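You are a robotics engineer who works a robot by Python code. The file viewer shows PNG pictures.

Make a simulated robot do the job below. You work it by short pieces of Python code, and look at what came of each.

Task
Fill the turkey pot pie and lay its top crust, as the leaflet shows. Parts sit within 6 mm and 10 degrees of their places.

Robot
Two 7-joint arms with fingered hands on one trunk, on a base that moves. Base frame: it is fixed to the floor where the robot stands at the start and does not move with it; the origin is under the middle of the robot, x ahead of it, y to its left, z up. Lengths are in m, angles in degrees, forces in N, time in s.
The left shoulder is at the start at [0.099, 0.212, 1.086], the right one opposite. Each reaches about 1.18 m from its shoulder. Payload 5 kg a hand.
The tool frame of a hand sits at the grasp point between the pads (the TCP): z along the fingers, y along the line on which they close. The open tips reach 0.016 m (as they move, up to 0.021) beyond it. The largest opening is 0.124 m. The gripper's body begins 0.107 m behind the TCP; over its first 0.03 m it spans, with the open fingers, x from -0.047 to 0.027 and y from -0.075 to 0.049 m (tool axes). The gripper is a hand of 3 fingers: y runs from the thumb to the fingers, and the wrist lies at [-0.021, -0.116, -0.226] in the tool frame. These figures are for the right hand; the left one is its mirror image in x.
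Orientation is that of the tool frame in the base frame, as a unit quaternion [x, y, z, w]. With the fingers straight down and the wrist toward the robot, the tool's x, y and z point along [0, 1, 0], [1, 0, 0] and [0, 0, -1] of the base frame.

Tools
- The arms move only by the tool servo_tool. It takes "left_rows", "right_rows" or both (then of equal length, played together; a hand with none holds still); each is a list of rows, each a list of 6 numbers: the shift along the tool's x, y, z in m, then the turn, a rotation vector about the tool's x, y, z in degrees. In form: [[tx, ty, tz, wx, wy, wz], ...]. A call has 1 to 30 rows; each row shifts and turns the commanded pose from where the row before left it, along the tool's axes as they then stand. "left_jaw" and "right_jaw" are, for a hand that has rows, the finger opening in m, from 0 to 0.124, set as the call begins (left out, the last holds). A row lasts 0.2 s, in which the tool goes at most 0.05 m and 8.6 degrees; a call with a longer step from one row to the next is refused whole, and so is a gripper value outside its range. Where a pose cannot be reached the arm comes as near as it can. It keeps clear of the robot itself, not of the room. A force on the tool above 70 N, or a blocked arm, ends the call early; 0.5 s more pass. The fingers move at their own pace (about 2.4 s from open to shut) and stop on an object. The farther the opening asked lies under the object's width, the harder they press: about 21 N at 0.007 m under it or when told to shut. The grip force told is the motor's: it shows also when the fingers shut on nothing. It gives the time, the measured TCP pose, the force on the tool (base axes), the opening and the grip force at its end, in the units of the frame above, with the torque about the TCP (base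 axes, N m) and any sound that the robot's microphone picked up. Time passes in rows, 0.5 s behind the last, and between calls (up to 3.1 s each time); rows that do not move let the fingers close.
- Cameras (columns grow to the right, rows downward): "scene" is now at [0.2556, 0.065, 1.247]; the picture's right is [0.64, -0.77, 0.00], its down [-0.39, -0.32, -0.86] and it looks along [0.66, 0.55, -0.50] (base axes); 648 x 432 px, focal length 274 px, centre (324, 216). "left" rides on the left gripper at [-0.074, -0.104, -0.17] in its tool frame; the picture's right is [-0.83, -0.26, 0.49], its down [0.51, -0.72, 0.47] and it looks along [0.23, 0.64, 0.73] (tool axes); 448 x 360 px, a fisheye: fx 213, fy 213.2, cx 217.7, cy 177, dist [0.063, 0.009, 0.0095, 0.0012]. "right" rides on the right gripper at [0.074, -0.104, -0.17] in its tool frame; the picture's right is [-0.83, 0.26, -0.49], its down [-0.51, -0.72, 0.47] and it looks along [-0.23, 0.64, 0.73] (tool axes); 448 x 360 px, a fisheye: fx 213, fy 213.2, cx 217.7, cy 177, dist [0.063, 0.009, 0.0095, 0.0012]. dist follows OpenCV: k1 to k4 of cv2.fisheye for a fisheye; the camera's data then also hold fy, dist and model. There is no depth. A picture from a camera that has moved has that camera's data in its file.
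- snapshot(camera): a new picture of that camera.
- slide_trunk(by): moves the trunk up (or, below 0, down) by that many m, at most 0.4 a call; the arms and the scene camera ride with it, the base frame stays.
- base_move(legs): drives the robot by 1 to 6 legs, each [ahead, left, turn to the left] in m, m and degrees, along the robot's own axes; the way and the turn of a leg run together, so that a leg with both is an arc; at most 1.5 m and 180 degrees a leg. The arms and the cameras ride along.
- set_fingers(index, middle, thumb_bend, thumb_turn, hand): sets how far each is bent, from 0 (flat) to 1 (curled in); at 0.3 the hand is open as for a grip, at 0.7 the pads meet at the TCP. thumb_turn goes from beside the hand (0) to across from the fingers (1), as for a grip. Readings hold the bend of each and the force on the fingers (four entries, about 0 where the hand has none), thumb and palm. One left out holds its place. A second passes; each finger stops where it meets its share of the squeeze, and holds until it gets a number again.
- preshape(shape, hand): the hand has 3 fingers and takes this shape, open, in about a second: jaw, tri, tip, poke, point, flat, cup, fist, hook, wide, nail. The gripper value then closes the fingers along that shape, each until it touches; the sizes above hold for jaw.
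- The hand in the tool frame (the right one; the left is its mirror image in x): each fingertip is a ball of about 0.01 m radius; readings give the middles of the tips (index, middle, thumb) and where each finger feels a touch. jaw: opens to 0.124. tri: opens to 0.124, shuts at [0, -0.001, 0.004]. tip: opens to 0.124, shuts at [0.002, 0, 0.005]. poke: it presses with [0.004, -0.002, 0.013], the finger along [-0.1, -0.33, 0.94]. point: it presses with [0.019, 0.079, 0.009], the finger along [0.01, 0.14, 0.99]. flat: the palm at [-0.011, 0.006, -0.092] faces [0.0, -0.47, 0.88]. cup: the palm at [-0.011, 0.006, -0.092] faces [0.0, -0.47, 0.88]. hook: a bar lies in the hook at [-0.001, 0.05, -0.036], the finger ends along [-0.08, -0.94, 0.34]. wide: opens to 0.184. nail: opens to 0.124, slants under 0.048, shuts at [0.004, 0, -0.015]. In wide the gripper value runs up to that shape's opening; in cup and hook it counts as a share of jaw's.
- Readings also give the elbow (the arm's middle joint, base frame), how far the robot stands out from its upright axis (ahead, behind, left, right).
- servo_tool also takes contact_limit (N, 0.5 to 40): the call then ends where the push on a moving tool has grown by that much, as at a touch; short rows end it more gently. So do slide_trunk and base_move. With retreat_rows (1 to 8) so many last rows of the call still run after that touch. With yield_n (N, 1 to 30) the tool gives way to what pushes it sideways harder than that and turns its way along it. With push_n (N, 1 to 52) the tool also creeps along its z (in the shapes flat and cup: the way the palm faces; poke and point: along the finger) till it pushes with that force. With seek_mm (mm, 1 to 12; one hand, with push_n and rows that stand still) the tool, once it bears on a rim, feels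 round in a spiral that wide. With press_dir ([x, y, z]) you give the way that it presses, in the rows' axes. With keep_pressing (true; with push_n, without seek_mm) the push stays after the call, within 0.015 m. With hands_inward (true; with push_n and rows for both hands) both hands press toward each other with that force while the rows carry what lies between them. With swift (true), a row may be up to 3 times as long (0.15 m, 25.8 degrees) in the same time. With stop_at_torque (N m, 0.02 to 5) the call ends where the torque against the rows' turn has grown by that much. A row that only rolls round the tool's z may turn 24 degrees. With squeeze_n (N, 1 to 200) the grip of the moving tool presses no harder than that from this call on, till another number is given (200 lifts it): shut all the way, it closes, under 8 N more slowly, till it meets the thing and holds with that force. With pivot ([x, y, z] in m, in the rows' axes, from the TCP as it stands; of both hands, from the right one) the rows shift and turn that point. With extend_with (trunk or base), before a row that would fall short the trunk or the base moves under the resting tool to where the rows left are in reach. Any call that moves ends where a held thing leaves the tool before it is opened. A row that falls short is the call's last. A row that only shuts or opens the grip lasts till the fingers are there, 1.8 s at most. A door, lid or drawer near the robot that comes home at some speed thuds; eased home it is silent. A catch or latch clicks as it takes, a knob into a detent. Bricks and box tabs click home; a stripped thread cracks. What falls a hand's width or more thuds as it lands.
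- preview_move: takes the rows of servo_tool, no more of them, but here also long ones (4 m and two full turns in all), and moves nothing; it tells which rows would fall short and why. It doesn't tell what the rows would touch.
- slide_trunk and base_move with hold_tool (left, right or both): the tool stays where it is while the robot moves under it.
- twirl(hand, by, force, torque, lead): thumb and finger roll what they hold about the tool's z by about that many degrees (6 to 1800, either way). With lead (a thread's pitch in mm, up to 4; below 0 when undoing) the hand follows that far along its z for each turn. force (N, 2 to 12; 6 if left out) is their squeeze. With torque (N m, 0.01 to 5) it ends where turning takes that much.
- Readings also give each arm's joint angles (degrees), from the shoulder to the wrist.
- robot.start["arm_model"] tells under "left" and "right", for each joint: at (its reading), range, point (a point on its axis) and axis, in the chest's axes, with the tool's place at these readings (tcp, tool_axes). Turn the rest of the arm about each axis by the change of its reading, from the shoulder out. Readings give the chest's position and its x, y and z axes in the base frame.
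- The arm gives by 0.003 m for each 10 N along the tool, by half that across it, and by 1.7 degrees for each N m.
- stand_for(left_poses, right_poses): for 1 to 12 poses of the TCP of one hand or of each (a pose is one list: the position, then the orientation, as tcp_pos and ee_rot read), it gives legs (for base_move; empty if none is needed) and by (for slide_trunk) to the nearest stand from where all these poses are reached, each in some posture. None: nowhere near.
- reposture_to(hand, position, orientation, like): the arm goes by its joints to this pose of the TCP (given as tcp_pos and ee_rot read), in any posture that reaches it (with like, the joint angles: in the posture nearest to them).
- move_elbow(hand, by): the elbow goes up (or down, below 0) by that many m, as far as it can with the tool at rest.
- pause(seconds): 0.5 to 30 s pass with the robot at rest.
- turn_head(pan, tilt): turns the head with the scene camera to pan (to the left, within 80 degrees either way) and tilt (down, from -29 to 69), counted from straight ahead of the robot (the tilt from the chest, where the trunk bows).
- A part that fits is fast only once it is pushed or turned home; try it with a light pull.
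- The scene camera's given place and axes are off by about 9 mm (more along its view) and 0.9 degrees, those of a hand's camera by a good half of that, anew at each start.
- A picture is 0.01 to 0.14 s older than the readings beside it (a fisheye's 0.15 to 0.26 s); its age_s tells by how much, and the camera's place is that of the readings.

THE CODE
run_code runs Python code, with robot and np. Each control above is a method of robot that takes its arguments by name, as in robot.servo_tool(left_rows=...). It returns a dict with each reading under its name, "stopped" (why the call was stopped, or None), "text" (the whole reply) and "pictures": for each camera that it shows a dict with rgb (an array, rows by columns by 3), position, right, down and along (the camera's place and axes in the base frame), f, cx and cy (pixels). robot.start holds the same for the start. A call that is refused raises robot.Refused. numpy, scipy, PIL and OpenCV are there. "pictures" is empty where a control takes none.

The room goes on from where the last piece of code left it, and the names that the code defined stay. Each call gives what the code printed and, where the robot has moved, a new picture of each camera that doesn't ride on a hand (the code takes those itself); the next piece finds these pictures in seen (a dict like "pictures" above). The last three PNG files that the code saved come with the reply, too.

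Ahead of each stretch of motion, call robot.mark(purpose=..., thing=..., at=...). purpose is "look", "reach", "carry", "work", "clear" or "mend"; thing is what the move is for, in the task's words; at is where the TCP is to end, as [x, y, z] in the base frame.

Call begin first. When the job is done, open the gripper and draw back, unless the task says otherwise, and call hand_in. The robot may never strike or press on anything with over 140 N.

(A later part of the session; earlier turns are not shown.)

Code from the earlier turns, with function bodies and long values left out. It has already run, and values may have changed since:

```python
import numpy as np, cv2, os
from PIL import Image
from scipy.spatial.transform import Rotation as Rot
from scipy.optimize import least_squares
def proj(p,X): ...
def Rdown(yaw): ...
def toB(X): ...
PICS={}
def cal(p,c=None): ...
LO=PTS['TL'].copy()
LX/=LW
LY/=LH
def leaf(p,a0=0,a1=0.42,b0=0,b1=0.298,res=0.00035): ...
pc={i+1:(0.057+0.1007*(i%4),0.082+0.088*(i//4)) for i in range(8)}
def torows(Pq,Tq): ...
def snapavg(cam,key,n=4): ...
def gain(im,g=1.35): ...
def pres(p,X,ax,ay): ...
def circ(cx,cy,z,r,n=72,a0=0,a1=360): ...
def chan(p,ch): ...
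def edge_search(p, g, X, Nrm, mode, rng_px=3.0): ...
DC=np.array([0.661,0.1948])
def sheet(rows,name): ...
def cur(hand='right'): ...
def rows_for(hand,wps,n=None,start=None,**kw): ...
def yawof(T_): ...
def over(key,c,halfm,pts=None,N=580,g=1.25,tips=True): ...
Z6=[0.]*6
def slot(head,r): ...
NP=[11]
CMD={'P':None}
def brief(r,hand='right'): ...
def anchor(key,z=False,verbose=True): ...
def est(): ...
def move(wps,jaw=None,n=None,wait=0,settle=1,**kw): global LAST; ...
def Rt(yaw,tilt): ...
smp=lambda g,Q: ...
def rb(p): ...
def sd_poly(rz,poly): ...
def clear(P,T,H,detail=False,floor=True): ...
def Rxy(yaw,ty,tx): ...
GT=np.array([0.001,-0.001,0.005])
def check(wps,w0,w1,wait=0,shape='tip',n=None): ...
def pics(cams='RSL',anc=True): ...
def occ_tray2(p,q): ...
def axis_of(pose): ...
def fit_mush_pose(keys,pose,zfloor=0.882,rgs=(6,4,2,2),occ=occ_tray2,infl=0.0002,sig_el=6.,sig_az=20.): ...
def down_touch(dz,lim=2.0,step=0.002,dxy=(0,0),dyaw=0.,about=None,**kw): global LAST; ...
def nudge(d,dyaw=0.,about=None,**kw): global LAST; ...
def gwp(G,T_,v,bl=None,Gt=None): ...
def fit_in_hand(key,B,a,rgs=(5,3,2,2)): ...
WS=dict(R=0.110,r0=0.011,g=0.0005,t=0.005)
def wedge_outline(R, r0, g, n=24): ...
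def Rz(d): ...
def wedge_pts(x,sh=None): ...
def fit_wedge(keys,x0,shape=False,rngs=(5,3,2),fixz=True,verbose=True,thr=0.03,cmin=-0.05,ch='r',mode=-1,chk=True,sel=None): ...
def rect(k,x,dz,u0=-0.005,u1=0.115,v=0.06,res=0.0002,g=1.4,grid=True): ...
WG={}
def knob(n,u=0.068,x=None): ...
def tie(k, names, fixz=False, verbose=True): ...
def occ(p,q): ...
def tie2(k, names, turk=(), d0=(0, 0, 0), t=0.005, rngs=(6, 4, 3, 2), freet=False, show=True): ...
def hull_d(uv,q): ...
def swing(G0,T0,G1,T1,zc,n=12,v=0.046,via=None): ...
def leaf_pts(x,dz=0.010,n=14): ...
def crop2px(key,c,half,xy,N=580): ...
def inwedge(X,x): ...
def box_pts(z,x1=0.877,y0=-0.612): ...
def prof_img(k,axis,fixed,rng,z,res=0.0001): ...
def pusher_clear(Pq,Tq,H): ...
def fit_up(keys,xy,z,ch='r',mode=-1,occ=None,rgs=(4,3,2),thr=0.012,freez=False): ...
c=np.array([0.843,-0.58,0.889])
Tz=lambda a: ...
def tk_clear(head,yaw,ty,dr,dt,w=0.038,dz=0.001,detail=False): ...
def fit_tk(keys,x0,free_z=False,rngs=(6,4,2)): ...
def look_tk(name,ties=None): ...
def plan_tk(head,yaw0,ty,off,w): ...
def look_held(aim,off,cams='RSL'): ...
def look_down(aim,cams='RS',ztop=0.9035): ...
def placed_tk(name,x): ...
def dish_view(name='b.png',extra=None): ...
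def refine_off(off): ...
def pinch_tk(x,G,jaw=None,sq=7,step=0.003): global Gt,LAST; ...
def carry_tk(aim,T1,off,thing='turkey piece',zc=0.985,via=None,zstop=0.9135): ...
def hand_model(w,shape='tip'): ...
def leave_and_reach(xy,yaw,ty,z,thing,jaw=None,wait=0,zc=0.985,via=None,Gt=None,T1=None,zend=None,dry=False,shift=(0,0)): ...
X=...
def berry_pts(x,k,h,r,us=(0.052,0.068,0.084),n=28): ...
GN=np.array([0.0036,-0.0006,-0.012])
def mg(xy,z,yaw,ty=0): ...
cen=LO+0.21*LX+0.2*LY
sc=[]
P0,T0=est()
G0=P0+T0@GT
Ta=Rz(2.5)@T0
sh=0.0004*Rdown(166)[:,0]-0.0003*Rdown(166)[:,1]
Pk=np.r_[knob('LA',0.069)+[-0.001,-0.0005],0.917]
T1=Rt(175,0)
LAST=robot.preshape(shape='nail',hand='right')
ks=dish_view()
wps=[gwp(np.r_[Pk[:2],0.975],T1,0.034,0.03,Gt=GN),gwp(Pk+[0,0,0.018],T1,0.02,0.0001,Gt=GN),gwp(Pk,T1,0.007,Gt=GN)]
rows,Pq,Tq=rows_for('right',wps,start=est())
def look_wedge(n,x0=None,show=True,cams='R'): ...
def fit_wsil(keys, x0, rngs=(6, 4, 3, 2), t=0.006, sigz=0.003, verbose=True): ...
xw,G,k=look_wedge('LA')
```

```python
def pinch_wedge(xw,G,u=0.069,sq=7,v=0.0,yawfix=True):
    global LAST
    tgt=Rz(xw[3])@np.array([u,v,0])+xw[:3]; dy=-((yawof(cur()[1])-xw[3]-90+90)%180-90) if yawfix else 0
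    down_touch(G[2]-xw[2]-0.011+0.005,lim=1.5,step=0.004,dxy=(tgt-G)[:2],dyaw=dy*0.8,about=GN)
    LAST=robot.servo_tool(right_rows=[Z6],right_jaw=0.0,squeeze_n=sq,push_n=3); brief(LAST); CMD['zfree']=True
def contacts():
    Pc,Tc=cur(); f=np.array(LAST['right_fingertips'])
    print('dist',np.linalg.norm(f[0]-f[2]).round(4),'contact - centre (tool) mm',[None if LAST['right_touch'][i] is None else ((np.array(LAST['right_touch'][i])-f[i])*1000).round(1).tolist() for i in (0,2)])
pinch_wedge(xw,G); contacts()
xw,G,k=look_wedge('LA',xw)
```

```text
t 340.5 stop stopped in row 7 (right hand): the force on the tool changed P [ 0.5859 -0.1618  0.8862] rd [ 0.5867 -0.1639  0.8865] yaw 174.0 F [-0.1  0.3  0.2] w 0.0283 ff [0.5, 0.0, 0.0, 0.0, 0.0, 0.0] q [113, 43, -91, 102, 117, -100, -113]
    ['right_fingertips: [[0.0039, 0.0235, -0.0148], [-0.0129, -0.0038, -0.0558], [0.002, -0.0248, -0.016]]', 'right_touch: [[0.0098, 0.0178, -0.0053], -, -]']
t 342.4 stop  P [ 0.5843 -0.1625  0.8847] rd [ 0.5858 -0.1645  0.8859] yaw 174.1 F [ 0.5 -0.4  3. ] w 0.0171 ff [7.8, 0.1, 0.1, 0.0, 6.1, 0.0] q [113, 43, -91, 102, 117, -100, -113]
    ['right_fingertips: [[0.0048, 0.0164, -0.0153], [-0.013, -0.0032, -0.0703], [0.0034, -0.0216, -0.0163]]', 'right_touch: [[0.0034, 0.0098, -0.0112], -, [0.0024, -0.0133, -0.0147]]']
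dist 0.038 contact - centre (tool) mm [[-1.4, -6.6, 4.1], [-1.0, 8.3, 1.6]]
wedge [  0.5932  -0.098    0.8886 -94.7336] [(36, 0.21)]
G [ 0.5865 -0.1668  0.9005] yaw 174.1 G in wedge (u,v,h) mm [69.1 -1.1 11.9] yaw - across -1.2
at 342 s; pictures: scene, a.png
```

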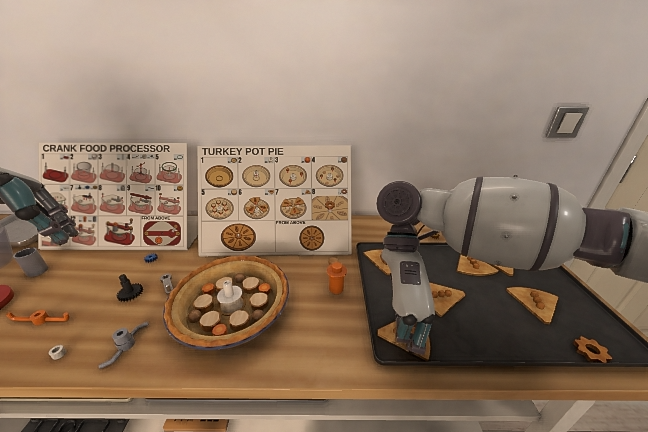

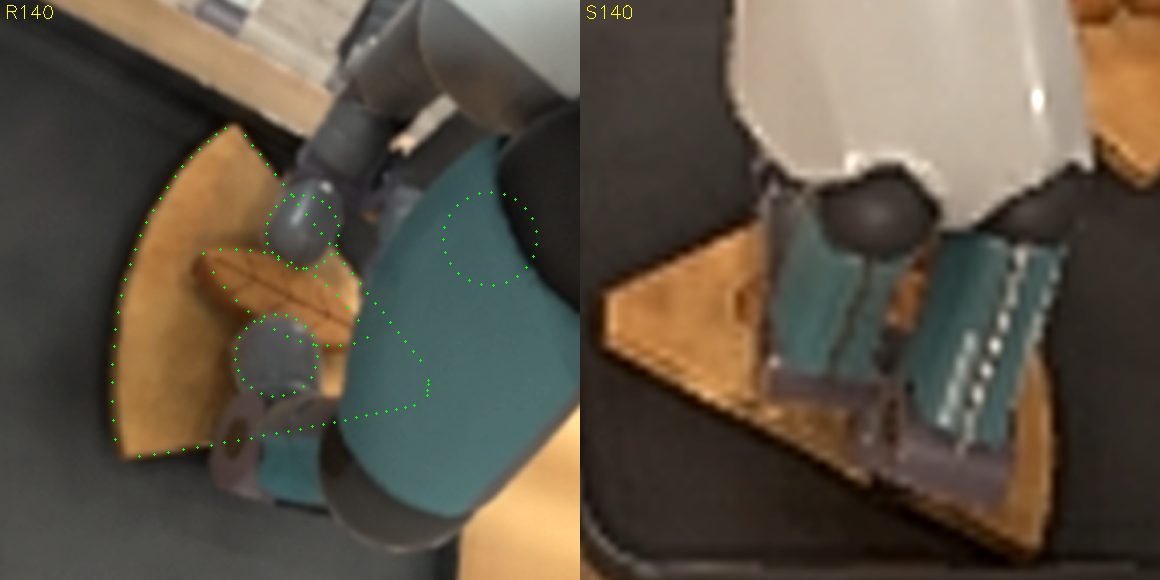

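```python
Pc,Tc=cur(); REL0=(Tc.T@(xw[:3]-Pc),Tc.T@Rz(xw[3]))
TG150=np.r_[DC,0.9245,150.]
robot.mark(purpose='carry',thing='leaf wedge of the top crust',at=toB(np.r_[slot(150,0.069),0.922]).tolist())
P0,T0=est(); Pq=[P0,P0+[0,0,0.005],P0+[0,0,0.012]]
LAST=robot.servo_tool(right_rows=torows(Pq,[T0]*3)+[Z6]); brief(LAST); CMD['P']=Pq[-1]; CMD['T']=T0; CMD['zfree']=False; contacts()
def held_wedge(rel,pose=None):
    Pc,Tc=cur() if pose is None else pose; return Pc+Tc@rel[0],Tc@rel[1]
def wedge3(o,M,t=0.0):
    P,N,I=wedge_outline(WS['R'],WS['r0'],WS['g']); return np.c_[P,0*I-t]@M.T+o,np.c_[N,0*I]@M.T,I
NP[0]+=1; k='R%d'%NP[0]; snapavg('right',k,n=4); snapavg('scene','S'+k[1:],n=4); o,M=held_wedge(REL0)
sheet([[over(k,o+M@[0.069,0,0.012],0.075,wedge3(o,M)[0],g=1.3,tips=False),over('S'+k[1:],G,0.06,None,tips=False,g=1.4)]],'a.png')
```

```text
t 343.3 stop  P [ 0.5855 -0.1619  0.8966] rd [ 0.5861 -0.1639  0.8953] yaw 174.1 F [-0.5  0.3 -0.5] w 0.016 ff [4.8, 0.1, 0.0, 0.0, 4.6, 0.1] q [113, 44, -91, 103, 118, -101, -112]
    ['right_fingertips: [[0.0048, 0.0164, -0.0153], [-0.0129, -0.0042, -0.071], [0.0034, -0.0216, -0.0163]]', 'right_touch: [[0.0047, 0.0094, -0.013], -, [0.0033, -0.013, -0.0135]]']
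dist 0.038 contact - centre (tool) mm [[-0.1, -7.0, 2.3], [-0.1, 8.6, 2.8]]
at 343 s; pictures: scene, a.png
```

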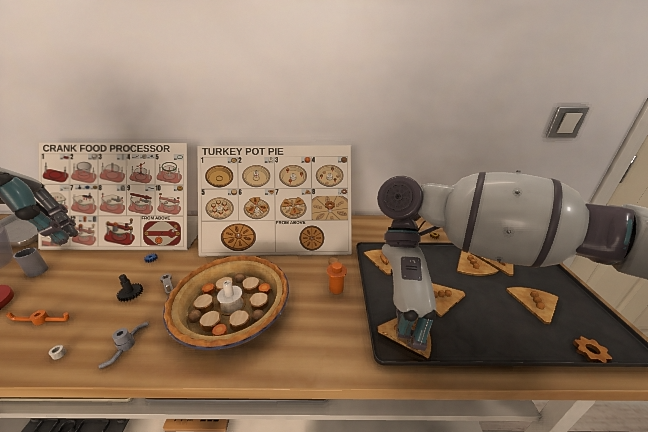

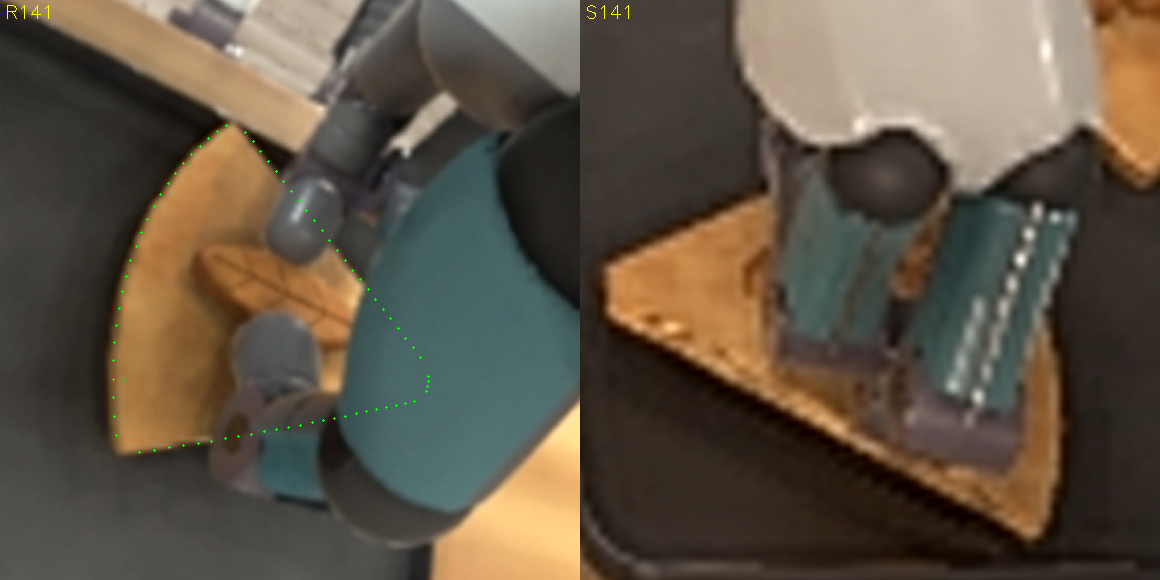

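```python
LAST=robot.pause(seconds=2.0); brief(LAST); contacts()
k0=k; NP[0]+=1; k='R%d'%NP[0]; snapavg('right',k,n=4); o,M=held_wedge(REL0)
def fit_held(keys,o,M,rngs=(4,3,2),tilt_sig=2.0,sig=0.003,t=0.006,bg='tray',verbose=True,near_ok=True):
    # full pose of a held wedge from its outline; prior: the given pose
    c0=o+M@[0.069,0,0]; y=np.zeros(6)
    def pose(y):
        M2=Rot.from_rotvec(np.radians(y[3:])).as_matrix()@M; return c0+y[:3]*0.001-M2@[0.069,0,0],M2
    for rg in rngs:
        D=[]
        for k in keys:
            p=cal(PICS[k]); br=chan(p,'br'); g=chan(p,'r'); o2,M2=pose(y); X,N,I=wedge3(o2,M2); v=X-p['position']; v/=np.linalg.norm(v,axis=1,keepdims=True); near=((v*N).sum(1)<-0.12)*1.0
            Xs=X-np.outer(near*t,M2[:,2]); Tg_=np.cross(M2[:,2],N)
            q,nn,st_,ok=edge_search(p,g,Xs,(N,Tg_),-1,rg); q2,n2,s2,ok2=edge_search(p,br,Xs,(N,Tg_),1,rg)
            q[near>0]=q2[near>0]; ok=np.where(near>0,ok2&(s2>0.03)&near_ok,ok&(st_>0.03)); ok&=(smp(br,q-2.5*nn)<0.6)&(smp(br,q+3*nn)>0.7)
            D.append((p,ok,near[ok],q[ok],nn[ok]))
        def f(y,split=False):
            o2,M2=pose(y); X=wedge3(o2,M2)[0]; r=[((proj(p,X[ok]-np.outer(ne*t,M2[:,2]))-q)*nn).sum(1)*(1-0.4*ne) if ok.any() else np.zeros(0) for p,ok,ne,q,nn in D]
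            return r if split else np.concatenate(r+[y[:3]*0.001/sig,y[3:5]/tilt_sig,y[5:]/5])
        y=least_squares(f,y,loss='soft_l1',f_scale=0.5).x
    if verbose: print('shift mm',y[:3].round(1),'rot deg',y[3:].round(1),[(len(e),round(float(np.abs(e).mean()),2)) for e in f(y,True) if len(e)])
    return pose(y)
fit_held([k0],*held_wedge(REL0,PICS[k0]['pose'])); fit_held([k],*held_wedge(REL0,PICS[k]['pose']))
a=PICS[k0]['rgb'].astype(int); b=PICS[k]['rgb'].astype(int)
Image.fromarray(np.hstack([over(k,o+M@[0.069,0,0.012],0.075,wedge3(o,M)[0],g=1.3,tips=False),cv2.resize(np.clip(128+3*(b-a),0,255).astype(np.uint8)[60:300,110:350],(580,580))])).save('a.png')
```

```text
t 345.3 stop  P [ 0.5857 -0.1618  0.8968] rd [ 0.5862 -0.1639  0.8955] yaw 174.1 F [ 0.1 -0.3 -0.3] w 0.016 ff [4.9, 0.0, 0.1, 0.0, 4.6, 0.1] q [113, 43, -91, 103, 118, -101, -112]
    ['right_mean force: [0.17, 0.1, -0.45]', 'right_fingertips: [[0.0048, 0.0164, -0.0153], [-0.0129, -0.0042, -0.071], [0.0034, -0.0216, -0.0163]]', 'right_touch: [[0.004, 0.0089, -0.013], -, [0.0033, -0.0132, -0.0145]]']
dist 0.038 contact - centre (tool) mm [[-0.8, -7.5, 2.3], [-0.1, 8.4, 1.8]]
shift mm [ 0.1 -0.8 -0.3] rot deg [ 0.1 -0.2  0.1] [(28, 0.25)]
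shift mm [-0.1 -1.  -0.1] rot deg [-0.2 -0.1  0.5] [(28, 0.18)]
at 345 s; pictures: scene, a.png
```

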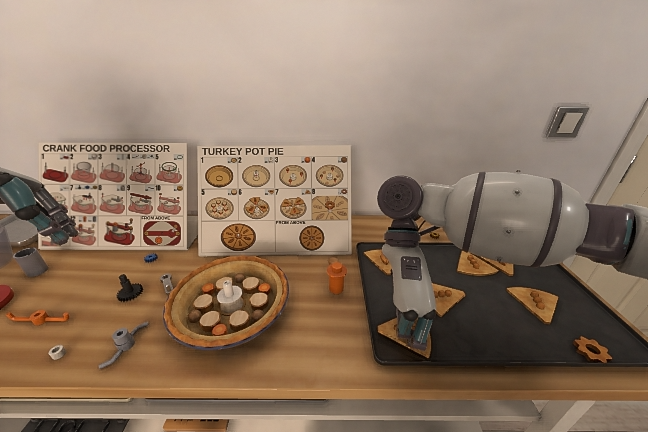

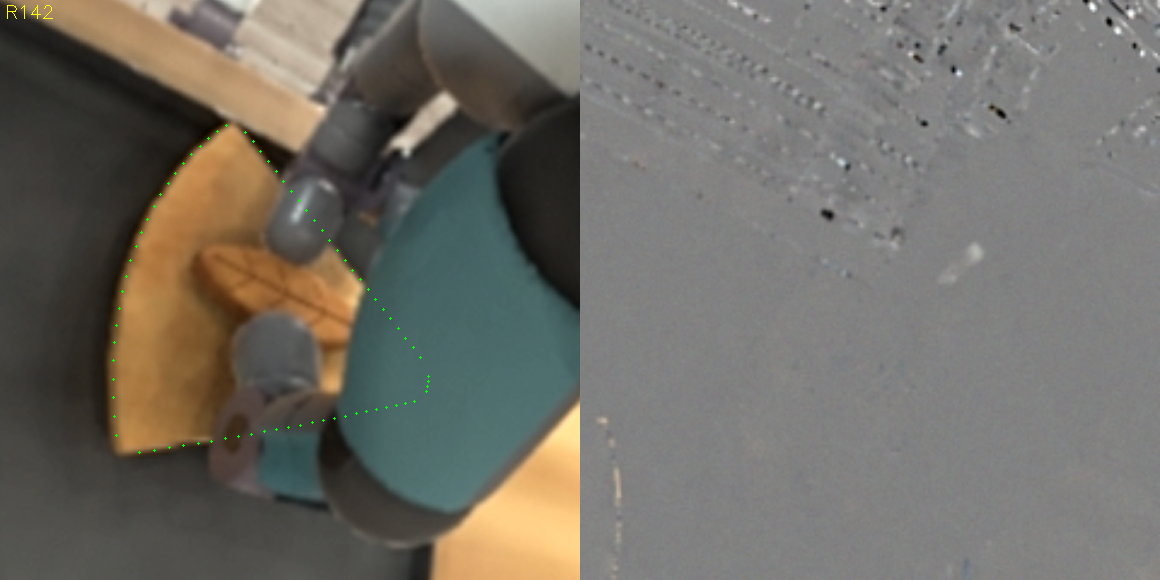

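```python
def set_rel(o,M,pose=None,level=0.5):
    global REL
    Pc,Tc=cur() if pose is None else pose
    # shrink the poorly seen tilt toward level
    c=o+M@[0.069,0,0]; h=np.degrees(np.arctan2(M[1,0],M[0,0])); tl=Rot.from_matrix(M@Rz(h).T).as_rotvec(); M=Rot.from_rotvec(tl*level).as_matrix()@Rz(h); o=c-M@[0.069,0,0]
    REL=(Tc.T@(o-Pc),Tc.T@M)
def hand_for(head,dr=0.0,z=0.9245,dt=0.0,dh=0.0):
    M=Rz(head+dh); c=np.r_[slot(head,0.069+dr),z]+Rz(head)@[0,dt,0]; o=c-M@[0.069,0,0]; T_=M@REL[1].T; return o-T_@REL[0],T_
LAID={}
def wedge_clear(P_,T_):
    o,M=held_wedge(REL,(P_,T_)); X=np.vstack([wedge3(o,M,0.006)[0],wedge3(o,M,0.0)[0]]); rr=np.linalg.norm(X[:,:2]-DC,axis=1); rz=np.stack([rr,X[:,2]-0.888],1)
    c={'wall':sd_poly(rz,[(.09,-.01),(.09,0),(.099,.0305),(.111,.0305),(.112,.044),(.125,.044),(.125,.028),(.11,-.01)]).min(),'stem':sd_poly(rz,[(-.01,-.01),(.009,-.01),(.009,.066),(-.01,.066)]).min(),
       'pusher':np.hypot(np.maximum(np.hypot(X[:,0]-0.74,X[:,1]+0.03)-0.022,0),np.maximum(X[:,2]-0.962,0)).min(),'tray':X[:,2].min()-0.882}
    for n,xl in list(LAID.items())+[(n,WG[n]) for n in ONTRAY]:
        L=(X-xl[:3])@Rz(xl[3]); c[n]=np.sqrt(np.maximum(abs(L[:,0]-0.068)-0.026,0)**2+np.maximum(abs(L[:,1])-0.011,0)**2+np.maximum(L[:,2]-0.012,0)**2).min()
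    return c
def smooth_path(keys,vmax=0.036,wmax=7.5,n=None,ramp=3):
    # keys: list of (point of the wedge's knob, heading); one spline, eased at both ends
    from scipy.interpolate import PchipInterpolator
    K=np.array([np.r_[p,h] for p,h in keys]); dl=np.maximum(np.linalg.norm(np.diff(K[:,:3],axis=0)*[1,1,2.0],axis=1)/vmax,abs(np.diff(K[:,3]))/wmax); s=np.r_[0,np.cumsum(dl)]
    f=PchipInterpolator(s,K); n=n or int(np.ceil(s[-1]+ramp)); v=np.minimum(1,np.minimum(np.arange(n)+0.5,n-0.5-np.arange(n))/ramp); u=np.r_[0,np.cumsum(v)]; return f(u/u[-1]*s[-1])
def carry_wedge(head,vias,thing,turn,dr=0.005,zstop=0.942,zc=0.951,dry=False,n=None,vmax=0.036):
    global LAST
    P0,T0=est(); o0,M0=held_wedge(REL,(P0,T0)); c0=o0+M0@[0.069,0,0]; h0=np.degrees(np.arctan2(M0[1,0],M0[0,0])); h1=h0+turn+((head-h0-turn+180)%360-180)
    keys=[(c0,h0)]+[(np.r_[v[:2],v[2] if len(v)>3 else zc],h0+(h1-h0)*v[-1]) for v in vias]+[(np.r_[slot(head,0.069+dr),zstop],h1)]
    S=smooth_path(keys,vmax=vmax,n=n); Pq=[];Tq=[]; tl=Rot.from_matrix(M0@Rz(h0).T).as_rotvec()
    for i,s in enumerate(S):
        M=Rz(s[3]-h0)@Rot.from_rotvec(tl*max(0,1-i/6)).as_matrix()@Rz(h0); T_=M@REL[1].T; Pq.append(s[:3]-M@[0.069,0,0]-T_@REL[0]); Tq.append(T_)
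    cl=[wedge_clear(P_,T_) for P_,T_ in zip(Pq[1:],Tq[1:])]; rows=torows(Pq,Tq); acc=np.linalg.norm(np.diff(np.vstack([S[:1,:3],S[:,:3],S[-1:,:3]]),2,axis=0),axis=1).max()/0.04
    print('rows',len(rows),'max acc %.2f'%acc,{k_:round(min(c[k_] for c in cl)*1000,1) for k_ in cl[0]},'hand/pusher',pusher_clear(Pq,Tq,hand_model(0.016,'nail')),'hand/funnel',min(clear(P_,T_,hand_model(0.016,'nail'),True,False)['funnel'] for P_,T_ in zip(Pq,Tq)))
    pv=robot.preview_move(right_rows=rows)['text']
    if dry or not pv.startswith('every'): print(pv[:400]); return False
    robot.mark(purpose='carry',thing=thing,at=toB(hand_for(head)[0]).tolist())
    LAST=robot.servo_tool(right_rows=rows); brief(LAST); contacts(); ok=LAST['stopped'] is None
    CMD['P']=Pq[-1].copy() if ok else None; CMD['T']=Tq[-1].copy() if ok else None; CMD['zfree']=False; return ok
ONTRAY=['LB','LC','BD','BE','BF']
o,M=fit_held([k],*held_wedge(REL0,PICS[k]['pose'])); set_rel(o,M,PICS[k]['pose']); print(REL)
viasA=[(0.584,-0.15,0.928,0.02),(0.57,-0.02,0.951,0.3),(0.562,0.14,0.951,0.75),(0.578,0.222,0.95,0.98)]
carry_wedge(150,viasA,'leaf wedge of the top crust',-115,dry=True)
```

```text
shift mm [-0.1 -1.  -0.1] rot deg [-0.2 -0.1  0.5] [(28, 0.18)]
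(array([-0.064 , -0.0016, -0.0036]), array([[ 0.9996, -0.0296, -0.0011],
       [-0.0296, -0.9996, -0.0002],
       [-0.0011,  0.0003, -1.    ]]))
rows 21 max acc 0.27 {'wall': np.float64(4.0), 'stem': np.float64(7.0), 'pusher': np.float64(112.3), 'tray': np.float64(15.7), 'LB': np.float64(300.5), 'LC': np.float64(152.5), 'BD': np.float64(58.5), 'BE': np.float64(227.3), 'BF': np.float64(254.2)} hand/pusher 105.5 hand/funnel 46.5
every row is in reach
right fingertips at the last pose, as now bent (base frame): [[0.429, 0.96, 0.952], [0.444, 0.938, 1.008], [0.426, 0.922, 0.954]]
at 345 s; pictures: scene
```

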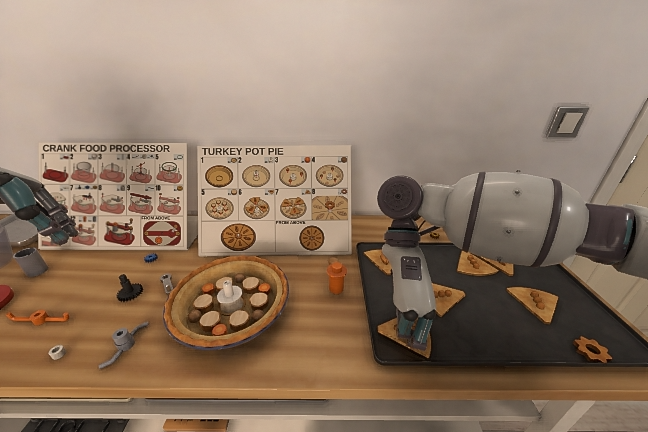

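```python
import inspect
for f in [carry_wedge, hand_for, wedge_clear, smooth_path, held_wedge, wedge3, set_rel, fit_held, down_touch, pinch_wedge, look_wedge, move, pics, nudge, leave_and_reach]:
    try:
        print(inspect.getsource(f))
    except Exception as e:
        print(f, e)
print(viasA, REL, ONTRAY, LAID)
```

```text
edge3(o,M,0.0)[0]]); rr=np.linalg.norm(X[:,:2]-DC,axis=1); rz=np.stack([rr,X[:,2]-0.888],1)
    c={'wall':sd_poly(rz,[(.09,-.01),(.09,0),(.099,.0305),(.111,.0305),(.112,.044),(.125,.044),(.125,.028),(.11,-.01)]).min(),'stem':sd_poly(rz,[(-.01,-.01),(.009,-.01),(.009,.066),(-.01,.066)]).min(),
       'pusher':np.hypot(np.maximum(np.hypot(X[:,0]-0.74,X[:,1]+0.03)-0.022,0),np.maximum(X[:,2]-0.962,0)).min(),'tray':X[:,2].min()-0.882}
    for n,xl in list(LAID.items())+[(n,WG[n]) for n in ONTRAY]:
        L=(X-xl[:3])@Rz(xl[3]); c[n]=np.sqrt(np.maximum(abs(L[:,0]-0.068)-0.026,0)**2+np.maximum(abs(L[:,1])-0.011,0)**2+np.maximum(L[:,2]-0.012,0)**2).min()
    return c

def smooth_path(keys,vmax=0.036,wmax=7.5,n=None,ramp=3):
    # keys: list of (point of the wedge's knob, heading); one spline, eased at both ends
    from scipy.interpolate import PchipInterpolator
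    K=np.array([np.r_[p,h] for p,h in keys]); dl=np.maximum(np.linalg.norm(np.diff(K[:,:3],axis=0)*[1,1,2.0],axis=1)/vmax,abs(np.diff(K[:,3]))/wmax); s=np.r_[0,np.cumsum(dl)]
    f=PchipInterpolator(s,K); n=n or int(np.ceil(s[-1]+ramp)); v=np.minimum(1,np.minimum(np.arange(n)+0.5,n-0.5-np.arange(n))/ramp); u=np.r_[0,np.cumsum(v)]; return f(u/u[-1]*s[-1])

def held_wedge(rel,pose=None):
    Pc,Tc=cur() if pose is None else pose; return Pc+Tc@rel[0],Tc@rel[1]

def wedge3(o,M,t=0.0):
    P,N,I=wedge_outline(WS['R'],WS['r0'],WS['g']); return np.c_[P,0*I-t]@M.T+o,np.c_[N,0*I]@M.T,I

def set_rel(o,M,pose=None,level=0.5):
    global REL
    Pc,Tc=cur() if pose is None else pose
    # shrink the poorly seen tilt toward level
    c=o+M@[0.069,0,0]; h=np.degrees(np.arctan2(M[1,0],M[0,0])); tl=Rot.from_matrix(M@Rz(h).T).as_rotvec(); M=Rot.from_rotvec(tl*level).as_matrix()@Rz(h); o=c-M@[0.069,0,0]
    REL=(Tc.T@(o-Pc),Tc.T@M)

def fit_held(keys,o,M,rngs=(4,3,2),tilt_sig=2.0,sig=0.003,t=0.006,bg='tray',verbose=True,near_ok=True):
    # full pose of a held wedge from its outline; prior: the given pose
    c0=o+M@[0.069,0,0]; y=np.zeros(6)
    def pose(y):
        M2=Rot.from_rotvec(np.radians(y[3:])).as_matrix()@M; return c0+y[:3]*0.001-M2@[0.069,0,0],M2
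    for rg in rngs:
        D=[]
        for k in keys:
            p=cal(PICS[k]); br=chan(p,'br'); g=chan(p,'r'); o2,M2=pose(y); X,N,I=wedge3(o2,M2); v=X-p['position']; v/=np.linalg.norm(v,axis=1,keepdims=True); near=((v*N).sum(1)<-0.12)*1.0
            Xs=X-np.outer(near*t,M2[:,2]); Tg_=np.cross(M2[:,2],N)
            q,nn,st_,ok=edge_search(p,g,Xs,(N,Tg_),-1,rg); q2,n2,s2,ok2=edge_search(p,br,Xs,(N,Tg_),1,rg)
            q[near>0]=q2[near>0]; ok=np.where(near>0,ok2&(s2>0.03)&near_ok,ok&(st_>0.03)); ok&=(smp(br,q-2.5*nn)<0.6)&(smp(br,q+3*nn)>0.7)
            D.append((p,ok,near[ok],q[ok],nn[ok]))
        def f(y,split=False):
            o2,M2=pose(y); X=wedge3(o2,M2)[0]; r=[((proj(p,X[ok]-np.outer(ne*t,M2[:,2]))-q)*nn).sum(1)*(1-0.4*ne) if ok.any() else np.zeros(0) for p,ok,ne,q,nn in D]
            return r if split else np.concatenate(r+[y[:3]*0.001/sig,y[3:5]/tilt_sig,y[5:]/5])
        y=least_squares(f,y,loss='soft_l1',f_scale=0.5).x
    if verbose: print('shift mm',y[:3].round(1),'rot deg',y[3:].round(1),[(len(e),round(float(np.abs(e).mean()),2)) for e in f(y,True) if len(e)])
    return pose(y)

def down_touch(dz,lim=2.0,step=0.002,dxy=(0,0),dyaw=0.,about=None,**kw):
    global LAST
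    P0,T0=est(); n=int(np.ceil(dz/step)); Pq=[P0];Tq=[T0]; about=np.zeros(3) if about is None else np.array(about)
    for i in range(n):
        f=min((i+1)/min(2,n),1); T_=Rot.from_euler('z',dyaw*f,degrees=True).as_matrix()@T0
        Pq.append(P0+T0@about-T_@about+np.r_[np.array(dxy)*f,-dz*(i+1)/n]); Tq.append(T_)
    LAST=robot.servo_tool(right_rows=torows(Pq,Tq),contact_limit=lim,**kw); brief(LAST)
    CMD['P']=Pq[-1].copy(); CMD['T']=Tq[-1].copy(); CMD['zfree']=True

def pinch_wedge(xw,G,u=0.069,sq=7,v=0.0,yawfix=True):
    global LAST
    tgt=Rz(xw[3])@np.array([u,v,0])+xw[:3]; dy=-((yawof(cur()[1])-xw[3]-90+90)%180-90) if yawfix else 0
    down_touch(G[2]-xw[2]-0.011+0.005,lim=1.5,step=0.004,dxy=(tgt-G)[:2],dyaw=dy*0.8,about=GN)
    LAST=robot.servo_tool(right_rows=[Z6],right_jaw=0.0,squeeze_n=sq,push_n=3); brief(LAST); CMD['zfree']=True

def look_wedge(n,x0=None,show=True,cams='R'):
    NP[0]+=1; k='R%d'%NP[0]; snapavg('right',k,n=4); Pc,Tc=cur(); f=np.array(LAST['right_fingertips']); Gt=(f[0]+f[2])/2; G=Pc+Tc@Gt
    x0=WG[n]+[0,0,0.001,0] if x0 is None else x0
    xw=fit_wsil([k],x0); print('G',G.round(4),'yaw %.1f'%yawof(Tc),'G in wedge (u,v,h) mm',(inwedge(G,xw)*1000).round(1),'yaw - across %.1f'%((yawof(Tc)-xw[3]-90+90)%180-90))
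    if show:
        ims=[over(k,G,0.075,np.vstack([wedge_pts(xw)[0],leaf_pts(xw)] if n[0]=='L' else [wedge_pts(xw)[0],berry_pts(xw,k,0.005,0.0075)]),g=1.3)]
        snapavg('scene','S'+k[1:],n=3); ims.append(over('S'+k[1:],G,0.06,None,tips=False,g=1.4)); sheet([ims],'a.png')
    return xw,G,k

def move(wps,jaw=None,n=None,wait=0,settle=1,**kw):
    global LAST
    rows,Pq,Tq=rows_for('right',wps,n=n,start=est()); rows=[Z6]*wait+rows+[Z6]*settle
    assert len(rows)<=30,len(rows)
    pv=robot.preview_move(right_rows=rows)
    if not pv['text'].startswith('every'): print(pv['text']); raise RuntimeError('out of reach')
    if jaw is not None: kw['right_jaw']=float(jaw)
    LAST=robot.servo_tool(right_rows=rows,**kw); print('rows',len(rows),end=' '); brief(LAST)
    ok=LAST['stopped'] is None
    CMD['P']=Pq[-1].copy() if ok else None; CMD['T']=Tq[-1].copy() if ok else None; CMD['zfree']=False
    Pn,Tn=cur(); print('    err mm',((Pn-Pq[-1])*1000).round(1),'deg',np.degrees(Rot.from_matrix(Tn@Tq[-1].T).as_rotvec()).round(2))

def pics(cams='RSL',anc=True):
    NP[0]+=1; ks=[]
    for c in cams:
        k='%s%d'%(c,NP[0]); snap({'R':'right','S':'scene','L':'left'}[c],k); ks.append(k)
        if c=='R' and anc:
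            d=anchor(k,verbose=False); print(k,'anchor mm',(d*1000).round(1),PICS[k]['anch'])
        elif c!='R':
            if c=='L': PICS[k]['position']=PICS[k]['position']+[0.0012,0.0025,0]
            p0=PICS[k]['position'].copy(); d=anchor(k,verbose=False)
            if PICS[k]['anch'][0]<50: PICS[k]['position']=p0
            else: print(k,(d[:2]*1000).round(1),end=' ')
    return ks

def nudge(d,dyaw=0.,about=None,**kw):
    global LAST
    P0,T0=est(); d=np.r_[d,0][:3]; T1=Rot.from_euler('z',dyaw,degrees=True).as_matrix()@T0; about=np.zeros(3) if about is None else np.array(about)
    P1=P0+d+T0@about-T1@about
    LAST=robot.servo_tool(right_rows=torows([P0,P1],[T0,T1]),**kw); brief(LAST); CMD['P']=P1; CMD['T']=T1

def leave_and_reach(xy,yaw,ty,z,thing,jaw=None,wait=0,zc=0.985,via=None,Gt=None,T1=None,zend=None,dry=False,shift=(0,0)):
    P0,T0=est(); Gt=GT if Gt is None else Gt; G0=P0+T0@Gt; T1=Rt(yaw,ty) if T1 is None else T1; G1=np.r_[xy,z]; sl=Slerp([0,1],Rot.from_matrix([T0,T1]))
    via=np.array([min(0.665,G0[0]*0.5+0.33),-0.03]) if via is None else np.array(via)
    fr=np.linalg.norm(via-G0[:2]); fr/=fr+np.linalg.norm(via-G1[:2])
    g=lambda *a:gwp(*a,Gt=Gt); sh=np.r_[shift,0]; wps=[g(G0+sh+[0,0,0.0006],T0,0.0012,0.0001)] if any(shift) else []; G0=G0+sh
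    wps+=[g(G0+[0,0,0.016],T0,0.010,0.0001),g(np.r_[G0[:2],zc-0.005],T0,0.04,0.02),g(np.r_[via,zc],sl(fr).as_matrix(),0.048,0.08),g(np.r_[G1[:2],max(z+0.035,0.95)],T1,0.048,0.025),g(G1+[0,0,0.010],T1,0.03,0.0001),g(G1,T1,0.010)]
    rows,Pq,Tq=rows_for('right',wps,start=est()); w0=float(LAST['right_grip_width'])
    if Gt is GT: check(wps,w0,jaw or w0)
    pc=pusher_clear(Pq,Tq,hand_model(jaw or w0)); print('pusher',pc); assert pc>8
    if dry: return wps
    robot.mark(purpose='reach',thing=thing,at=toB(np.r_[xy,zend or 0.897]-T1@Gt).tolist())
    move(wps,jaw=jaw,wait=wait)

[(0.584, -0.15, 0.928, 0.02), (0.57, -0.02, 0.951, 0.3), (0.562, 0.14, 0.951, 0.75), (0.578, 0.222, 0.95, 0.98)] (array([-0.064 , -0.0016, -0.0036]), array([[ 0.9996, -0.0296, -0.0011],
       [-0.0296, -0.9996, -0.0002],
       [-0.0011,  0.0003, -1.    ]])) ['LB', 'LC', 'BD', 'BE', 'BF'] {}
at 345 s; pictures: none, as the robot has not moved
```

```python
print(carry_wedge(150,viasA,'leaf wedge of the top crust',-115,dr=0.004,zstop=0.943))
ks=pics('RSL')
o,M=held_wedge(REL); print('pred',o.round(4),np.degrees(np.arctan2(M[1,0],M[0,0])).round(2),M[:,2].round(3))
X=np.vstack([wedge3(o,M)[0],wedge3(o,M,0.006)[0][::3]])
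c=o+M@[0.05,0,0]
sheet([[over(k,c,0.085,X,N=600,tips=False) for k in ks]],'a.png')
sheet([[over(k,c,0.085,None,N=600,tips=False) for k in ks]],'b.png')
```

```text
rows 21 max acc 0.28 {'wall': np.float64(5.0), 'stem': np.float64(6.0), 'pusher': np.float64(112.3), 'tray': np.float64(15.7), 'LB': np.float64(300.5), 'LC': np.float64(152.5), 'BD': np.float64(58.5), 'BE': np.float64(227.3), 'BF': np.float64(254.2)} hand/pusher 105.5 hand/funnel 46.3
Traceback (most recent call last):
  File "code194", line 1, in <module>
    print(carry_wedge(150,viasA,'leaf wedge of the top crust',-115,dr=0.004,zstop=0.943))
          ~~~~~~~~~~~^^^^^^^^^^^^^^^^^^^^^^^^^^^^^^^^^^^^^^^^^^^^^^^^^^^^^^^^^^^^^^^^^^^
  File "code191", line 34, in carry_wedge
    LAST=robot.servo_tool(right_rows=rows); brief(LAST); contacts(); ok=LAST['stopped'] is None
Refused: row 7 steps farther than a row can; nothing moved
at 345 s; pictures: scene
```

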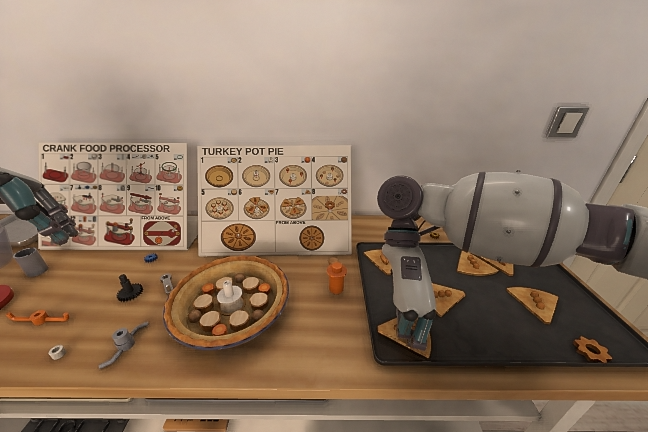

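```python
src=inspect.getsource(carry_wedge)
src=src.replace("    pv=robot.preview_move(right_rows=rows)['text']\n","    RR=np.array(rows); ms,mw=np.linalg.norm(RR[:,:3],axis=1).max(),np.linalg.norm(RR[:,3:],axis=1).max(); print('max step %.3f turn %.1f'%(ms,mw))\n    if ms>0.0495 or mw>8.5: print('TOO LONG'); return False\n    pv=robot.preview_move(right_rows=rows)['text']\n")
CW_SRC=src; exec(src)
for n in (23,24,25): carry_wedge(150,viasA,'leaf wedge of the top crust',-115,dr=0.004,zstop=0.943,n=n,dry=True)
```

```text
rows 23 max acc 0.24 {'wall': np.float64(5.0), 'stem': np.float64(6.0), 'pusher': np.float64(112.3), 'tray': np.float64(15.4), 'LB': np.float64(300.4), 'LC': np.float64(152.4), 'BD': np.float64(58.4), 'BE': np.float64(227.2), 'BF': np.float64(254.1)} hand/pusher 105.7 hand/funnel 46.3
max step 0.031 turn 7.9
every row is in reach
right fingertips at the last pose, as now bent (base frame): [[0.43, 0.96, 0.953], [0.445, 0.938, 1.009], [0.427, 0.922, 0.955]]
rows 24 max acc 0.23 {'wall': np.float64(5.0), 'stem': np.float64(6.0), 'pusher': np.float64(112.4), 'tray': np.float64(15.3), 'LB': np.float64(300.4), 'LC': np.float64(152.4), 'BD': np.float64(58.3), 'BE': np.float64(227.2), 'BF': np.float64(254.0)} hand/pusher 105.5 hand/funnel 46.3
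max step 0.029 turn 7.4
every row is in reach
right fingertips at the last pose, as now bent (base frame): [[0.429, 0.96, 0.953], [0.445, 0.937, 1.009], [0.427, 0.922, 0.955]]
rows 25 max acc 0.23 {'wall': np.float64(5.0), 'stem': np.float64(6.0), 'pusher': np.float64(112.1), 'tray': np.float64(15.1), 'LB': np.float64(300.3), 'LC': np.float64(152.4), 'BD': np.float64(58.3), 'BE': np.float64(227.1), 'BF': np.float64(254.0)} hand/pusher 105.7 hand/funnel 46.3
max step 0.028 turn 7.2
every row is in reach
right fingertips at the last pose, as now bent (base frame): [[0.429, 0.96, 0.953], [0.445, 0.937, 1.009], [0.427, 0.922, 0.955]]
at 345 s; pictures: scene
```

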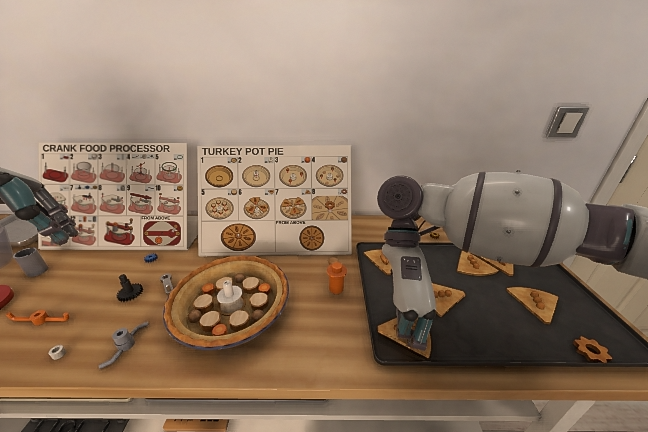

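```python
print(carry_wedge(150,viasA,'leaf wedge of the top crust',-115,dr=0.004,zstop=0.943,n=24))
ks=pics('RSL')
o,M=held_wedge(REL); print('pred',o.round(4),np.degrees(np.arctan2(M[1,0],M[0,0])).round(2),M[:,2].round(3))
X=np.vstack([wedge3(o,M)[0],wedge3(o,M,0.006)[0][::3]])
c=o+M@[0.05,0,0]
sheet([[over(k,c,0.085,X,N=600,tips=False) for k in ks]],'a.png')
sheet([[over(k,c,0.085,None,N=600,tips=False) for k in ks]],'b.png')
```

```text
rows 24 max acc 0.23 {'wall': np.float64(5.0), 'stem': np.float64(6.0), 'pusher': np.float64(112.4), 'tray': np.float64(15.3), 'LB': np.float64(300.4), 'LC': np.float64(152.4), 'BD': np.float64(58.3), 'BE': np.float64(227.2), 'BF': np.float64(254.0)} hand/pusher 105.5 hand/funnel 46.3
max step 0.029 turn 7.4
t 350.4 stop  P [0.6047 0.2319 0.9377] rd [0.6049 0.2312 0.9376] yaw 58.3 F [ 0.2  0.1 -1.4] w 0.0157 ff [5.7, 0.0, 0.0, 0.0, 5.6, 0.0] q [124, 17, -100, 110, 66, -52, 45]
    ['right_fingertips: [[0.0048, 0.0164, -0.0153], [-0.013, -0.0028, -0.0705], [0.0044, -0.0211, -0.0167]]', 'right_touch: [[0.0035, 0.0089, -0.0106], -, [0.0026, -0.0131, -0.0133]]']
dist 0.0375 contact - centre (tool) mm [[-1.3, -7.5, 4.7], [-1.8, 8.0, 3.4]]
True
R143 anchor mm [-4.8 -1.1  0.3] (61, 21)
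L143 [-1.3  2. ] pred [0.6583 0.1968 0.9415] 149.98 [0.    0.004 1.   ]
at 350 s; pictures: scene, a.png, b.png
```

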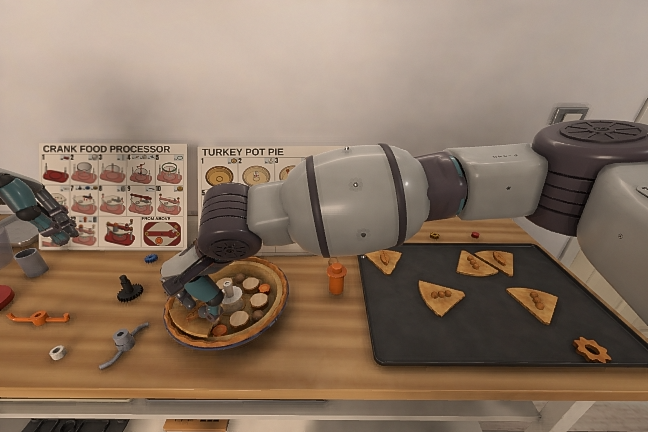

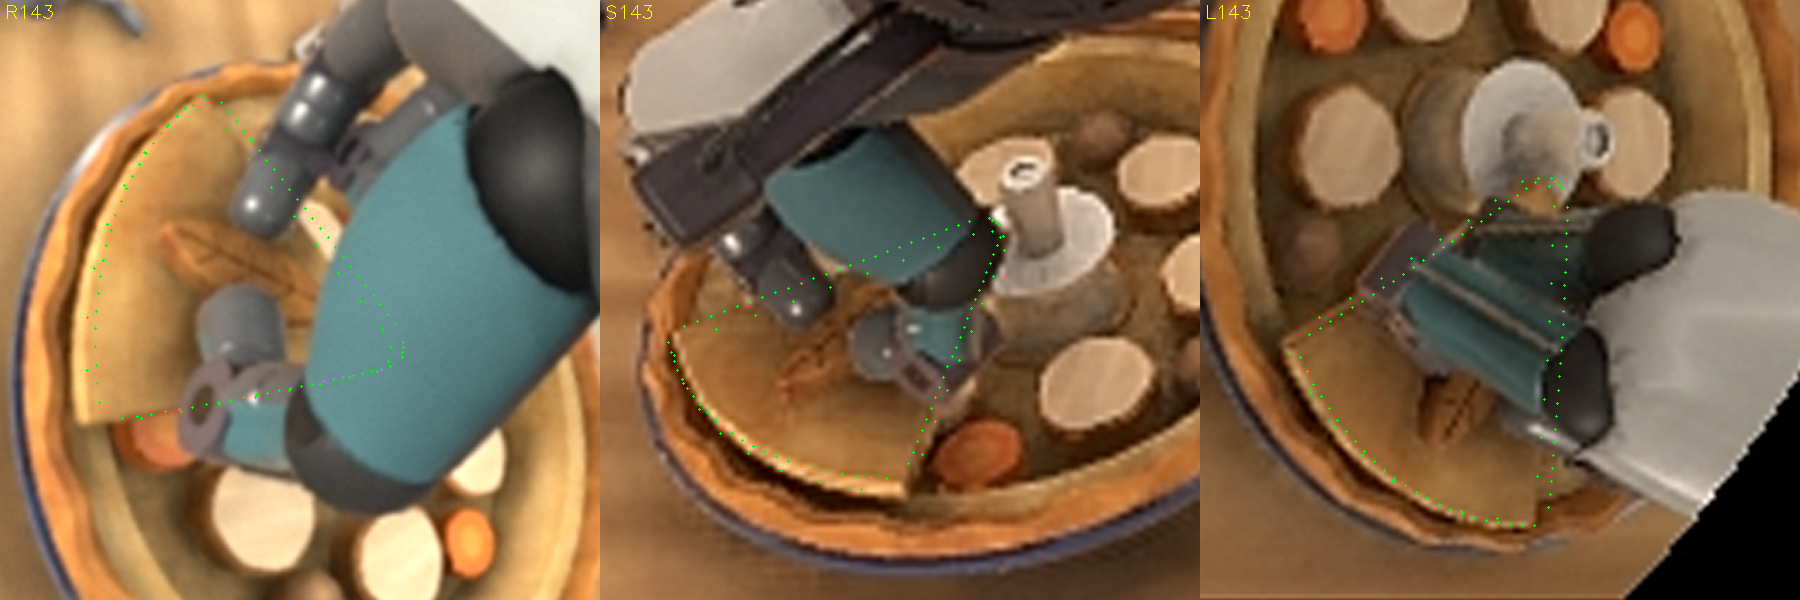

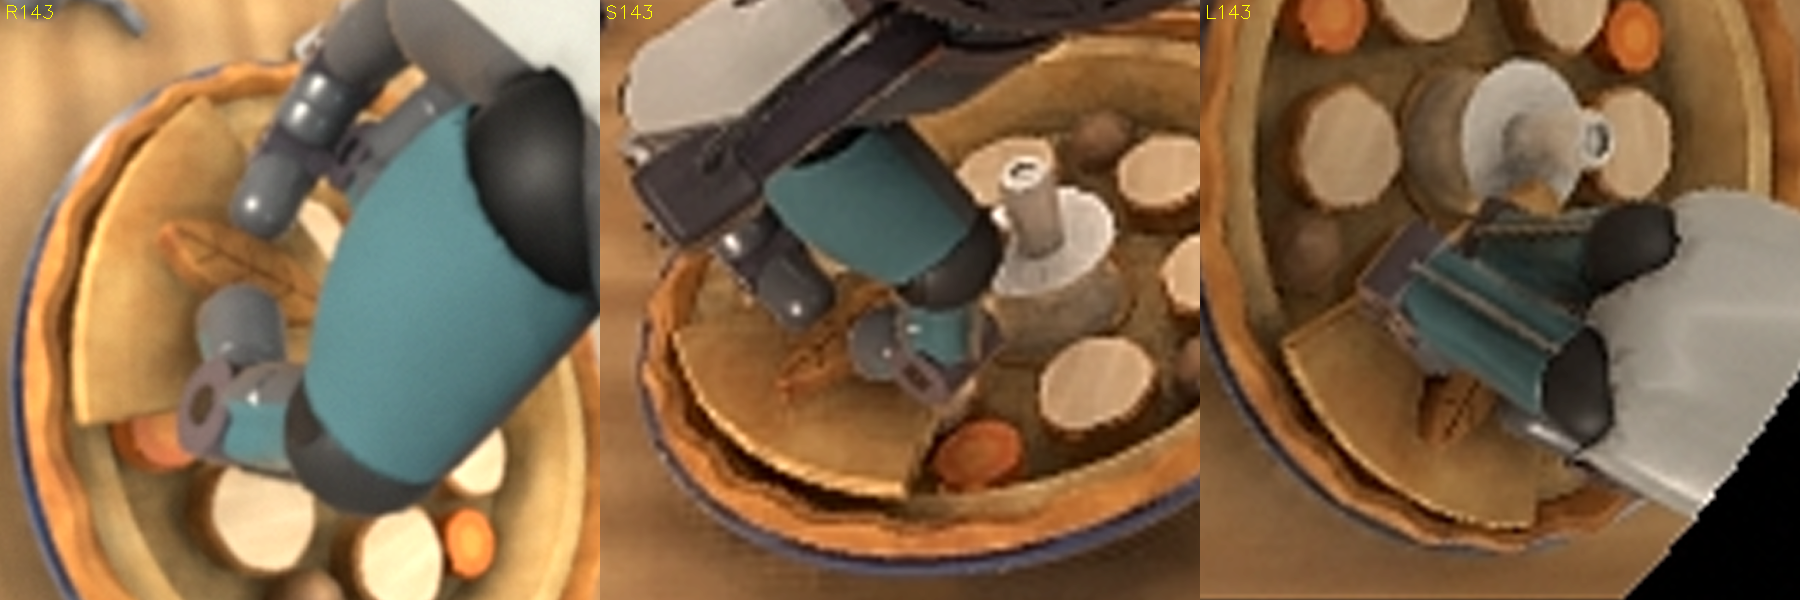

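```python
def picsavg(cams='RSL',n=5):
    NP[0]+=1; ks=[]
    for c in cams:
        k='%s%d'%(c,NP[0]); snapavg({'R':'right','S':'scene','L':'left'}[c],k,n=n); ks.append(k)
        if c=='L': PICS[k]['position']=PICS[k]['position']+[0.0012,0.0025,0]
        p0=PICS[k]['position'].copy(); d=anchor(k,verbose=False); print(k,(d*1000).round(1),PICS[k]['anch'],end=' | ')
        if PICS[k]['anch'][0]<25: PICS[k]['position']=p0
    print(); return ks
ks=picsavg()
Pc,Tc=cur(); print(Pc.round(4),yawof(Tc))
o,M=held_wedge(REL,(Pc,Tc))
def wcorners(o,M,t=0.0):
    R,g=WS['R'],WS['g']; a=np.radians(30)-g/R
    L=np.array([[R*np.cos(a),R*np.sin(a),-t],[R*np.cos(a),-R*np.sin(a),-t],[WS['r0'],0,-t]]); return L@M.T+o
C=wcorners(o,M)
X=np.vstack([wedge3(o,M)[0],C,circ(*DC,0.9185,0.111,90),circ(*DC,0.9176,0.1249,90)])
sheet([[over(k,c,0.02,X,N=400,tips=False,g=1.3) for k in ks] for c in C],'a.png')
```

```text
R144 [-4.8 -1.1  0.3] (61, 20) | S144 [-0.3 -0.1  0. ] (50, 0) | L144 [-1.2  2.1 -0. ] (61, 0) | 
[0.6047 0.2319 0.9377] 58.28772347904254
at 350 s; pictures: a.png
```

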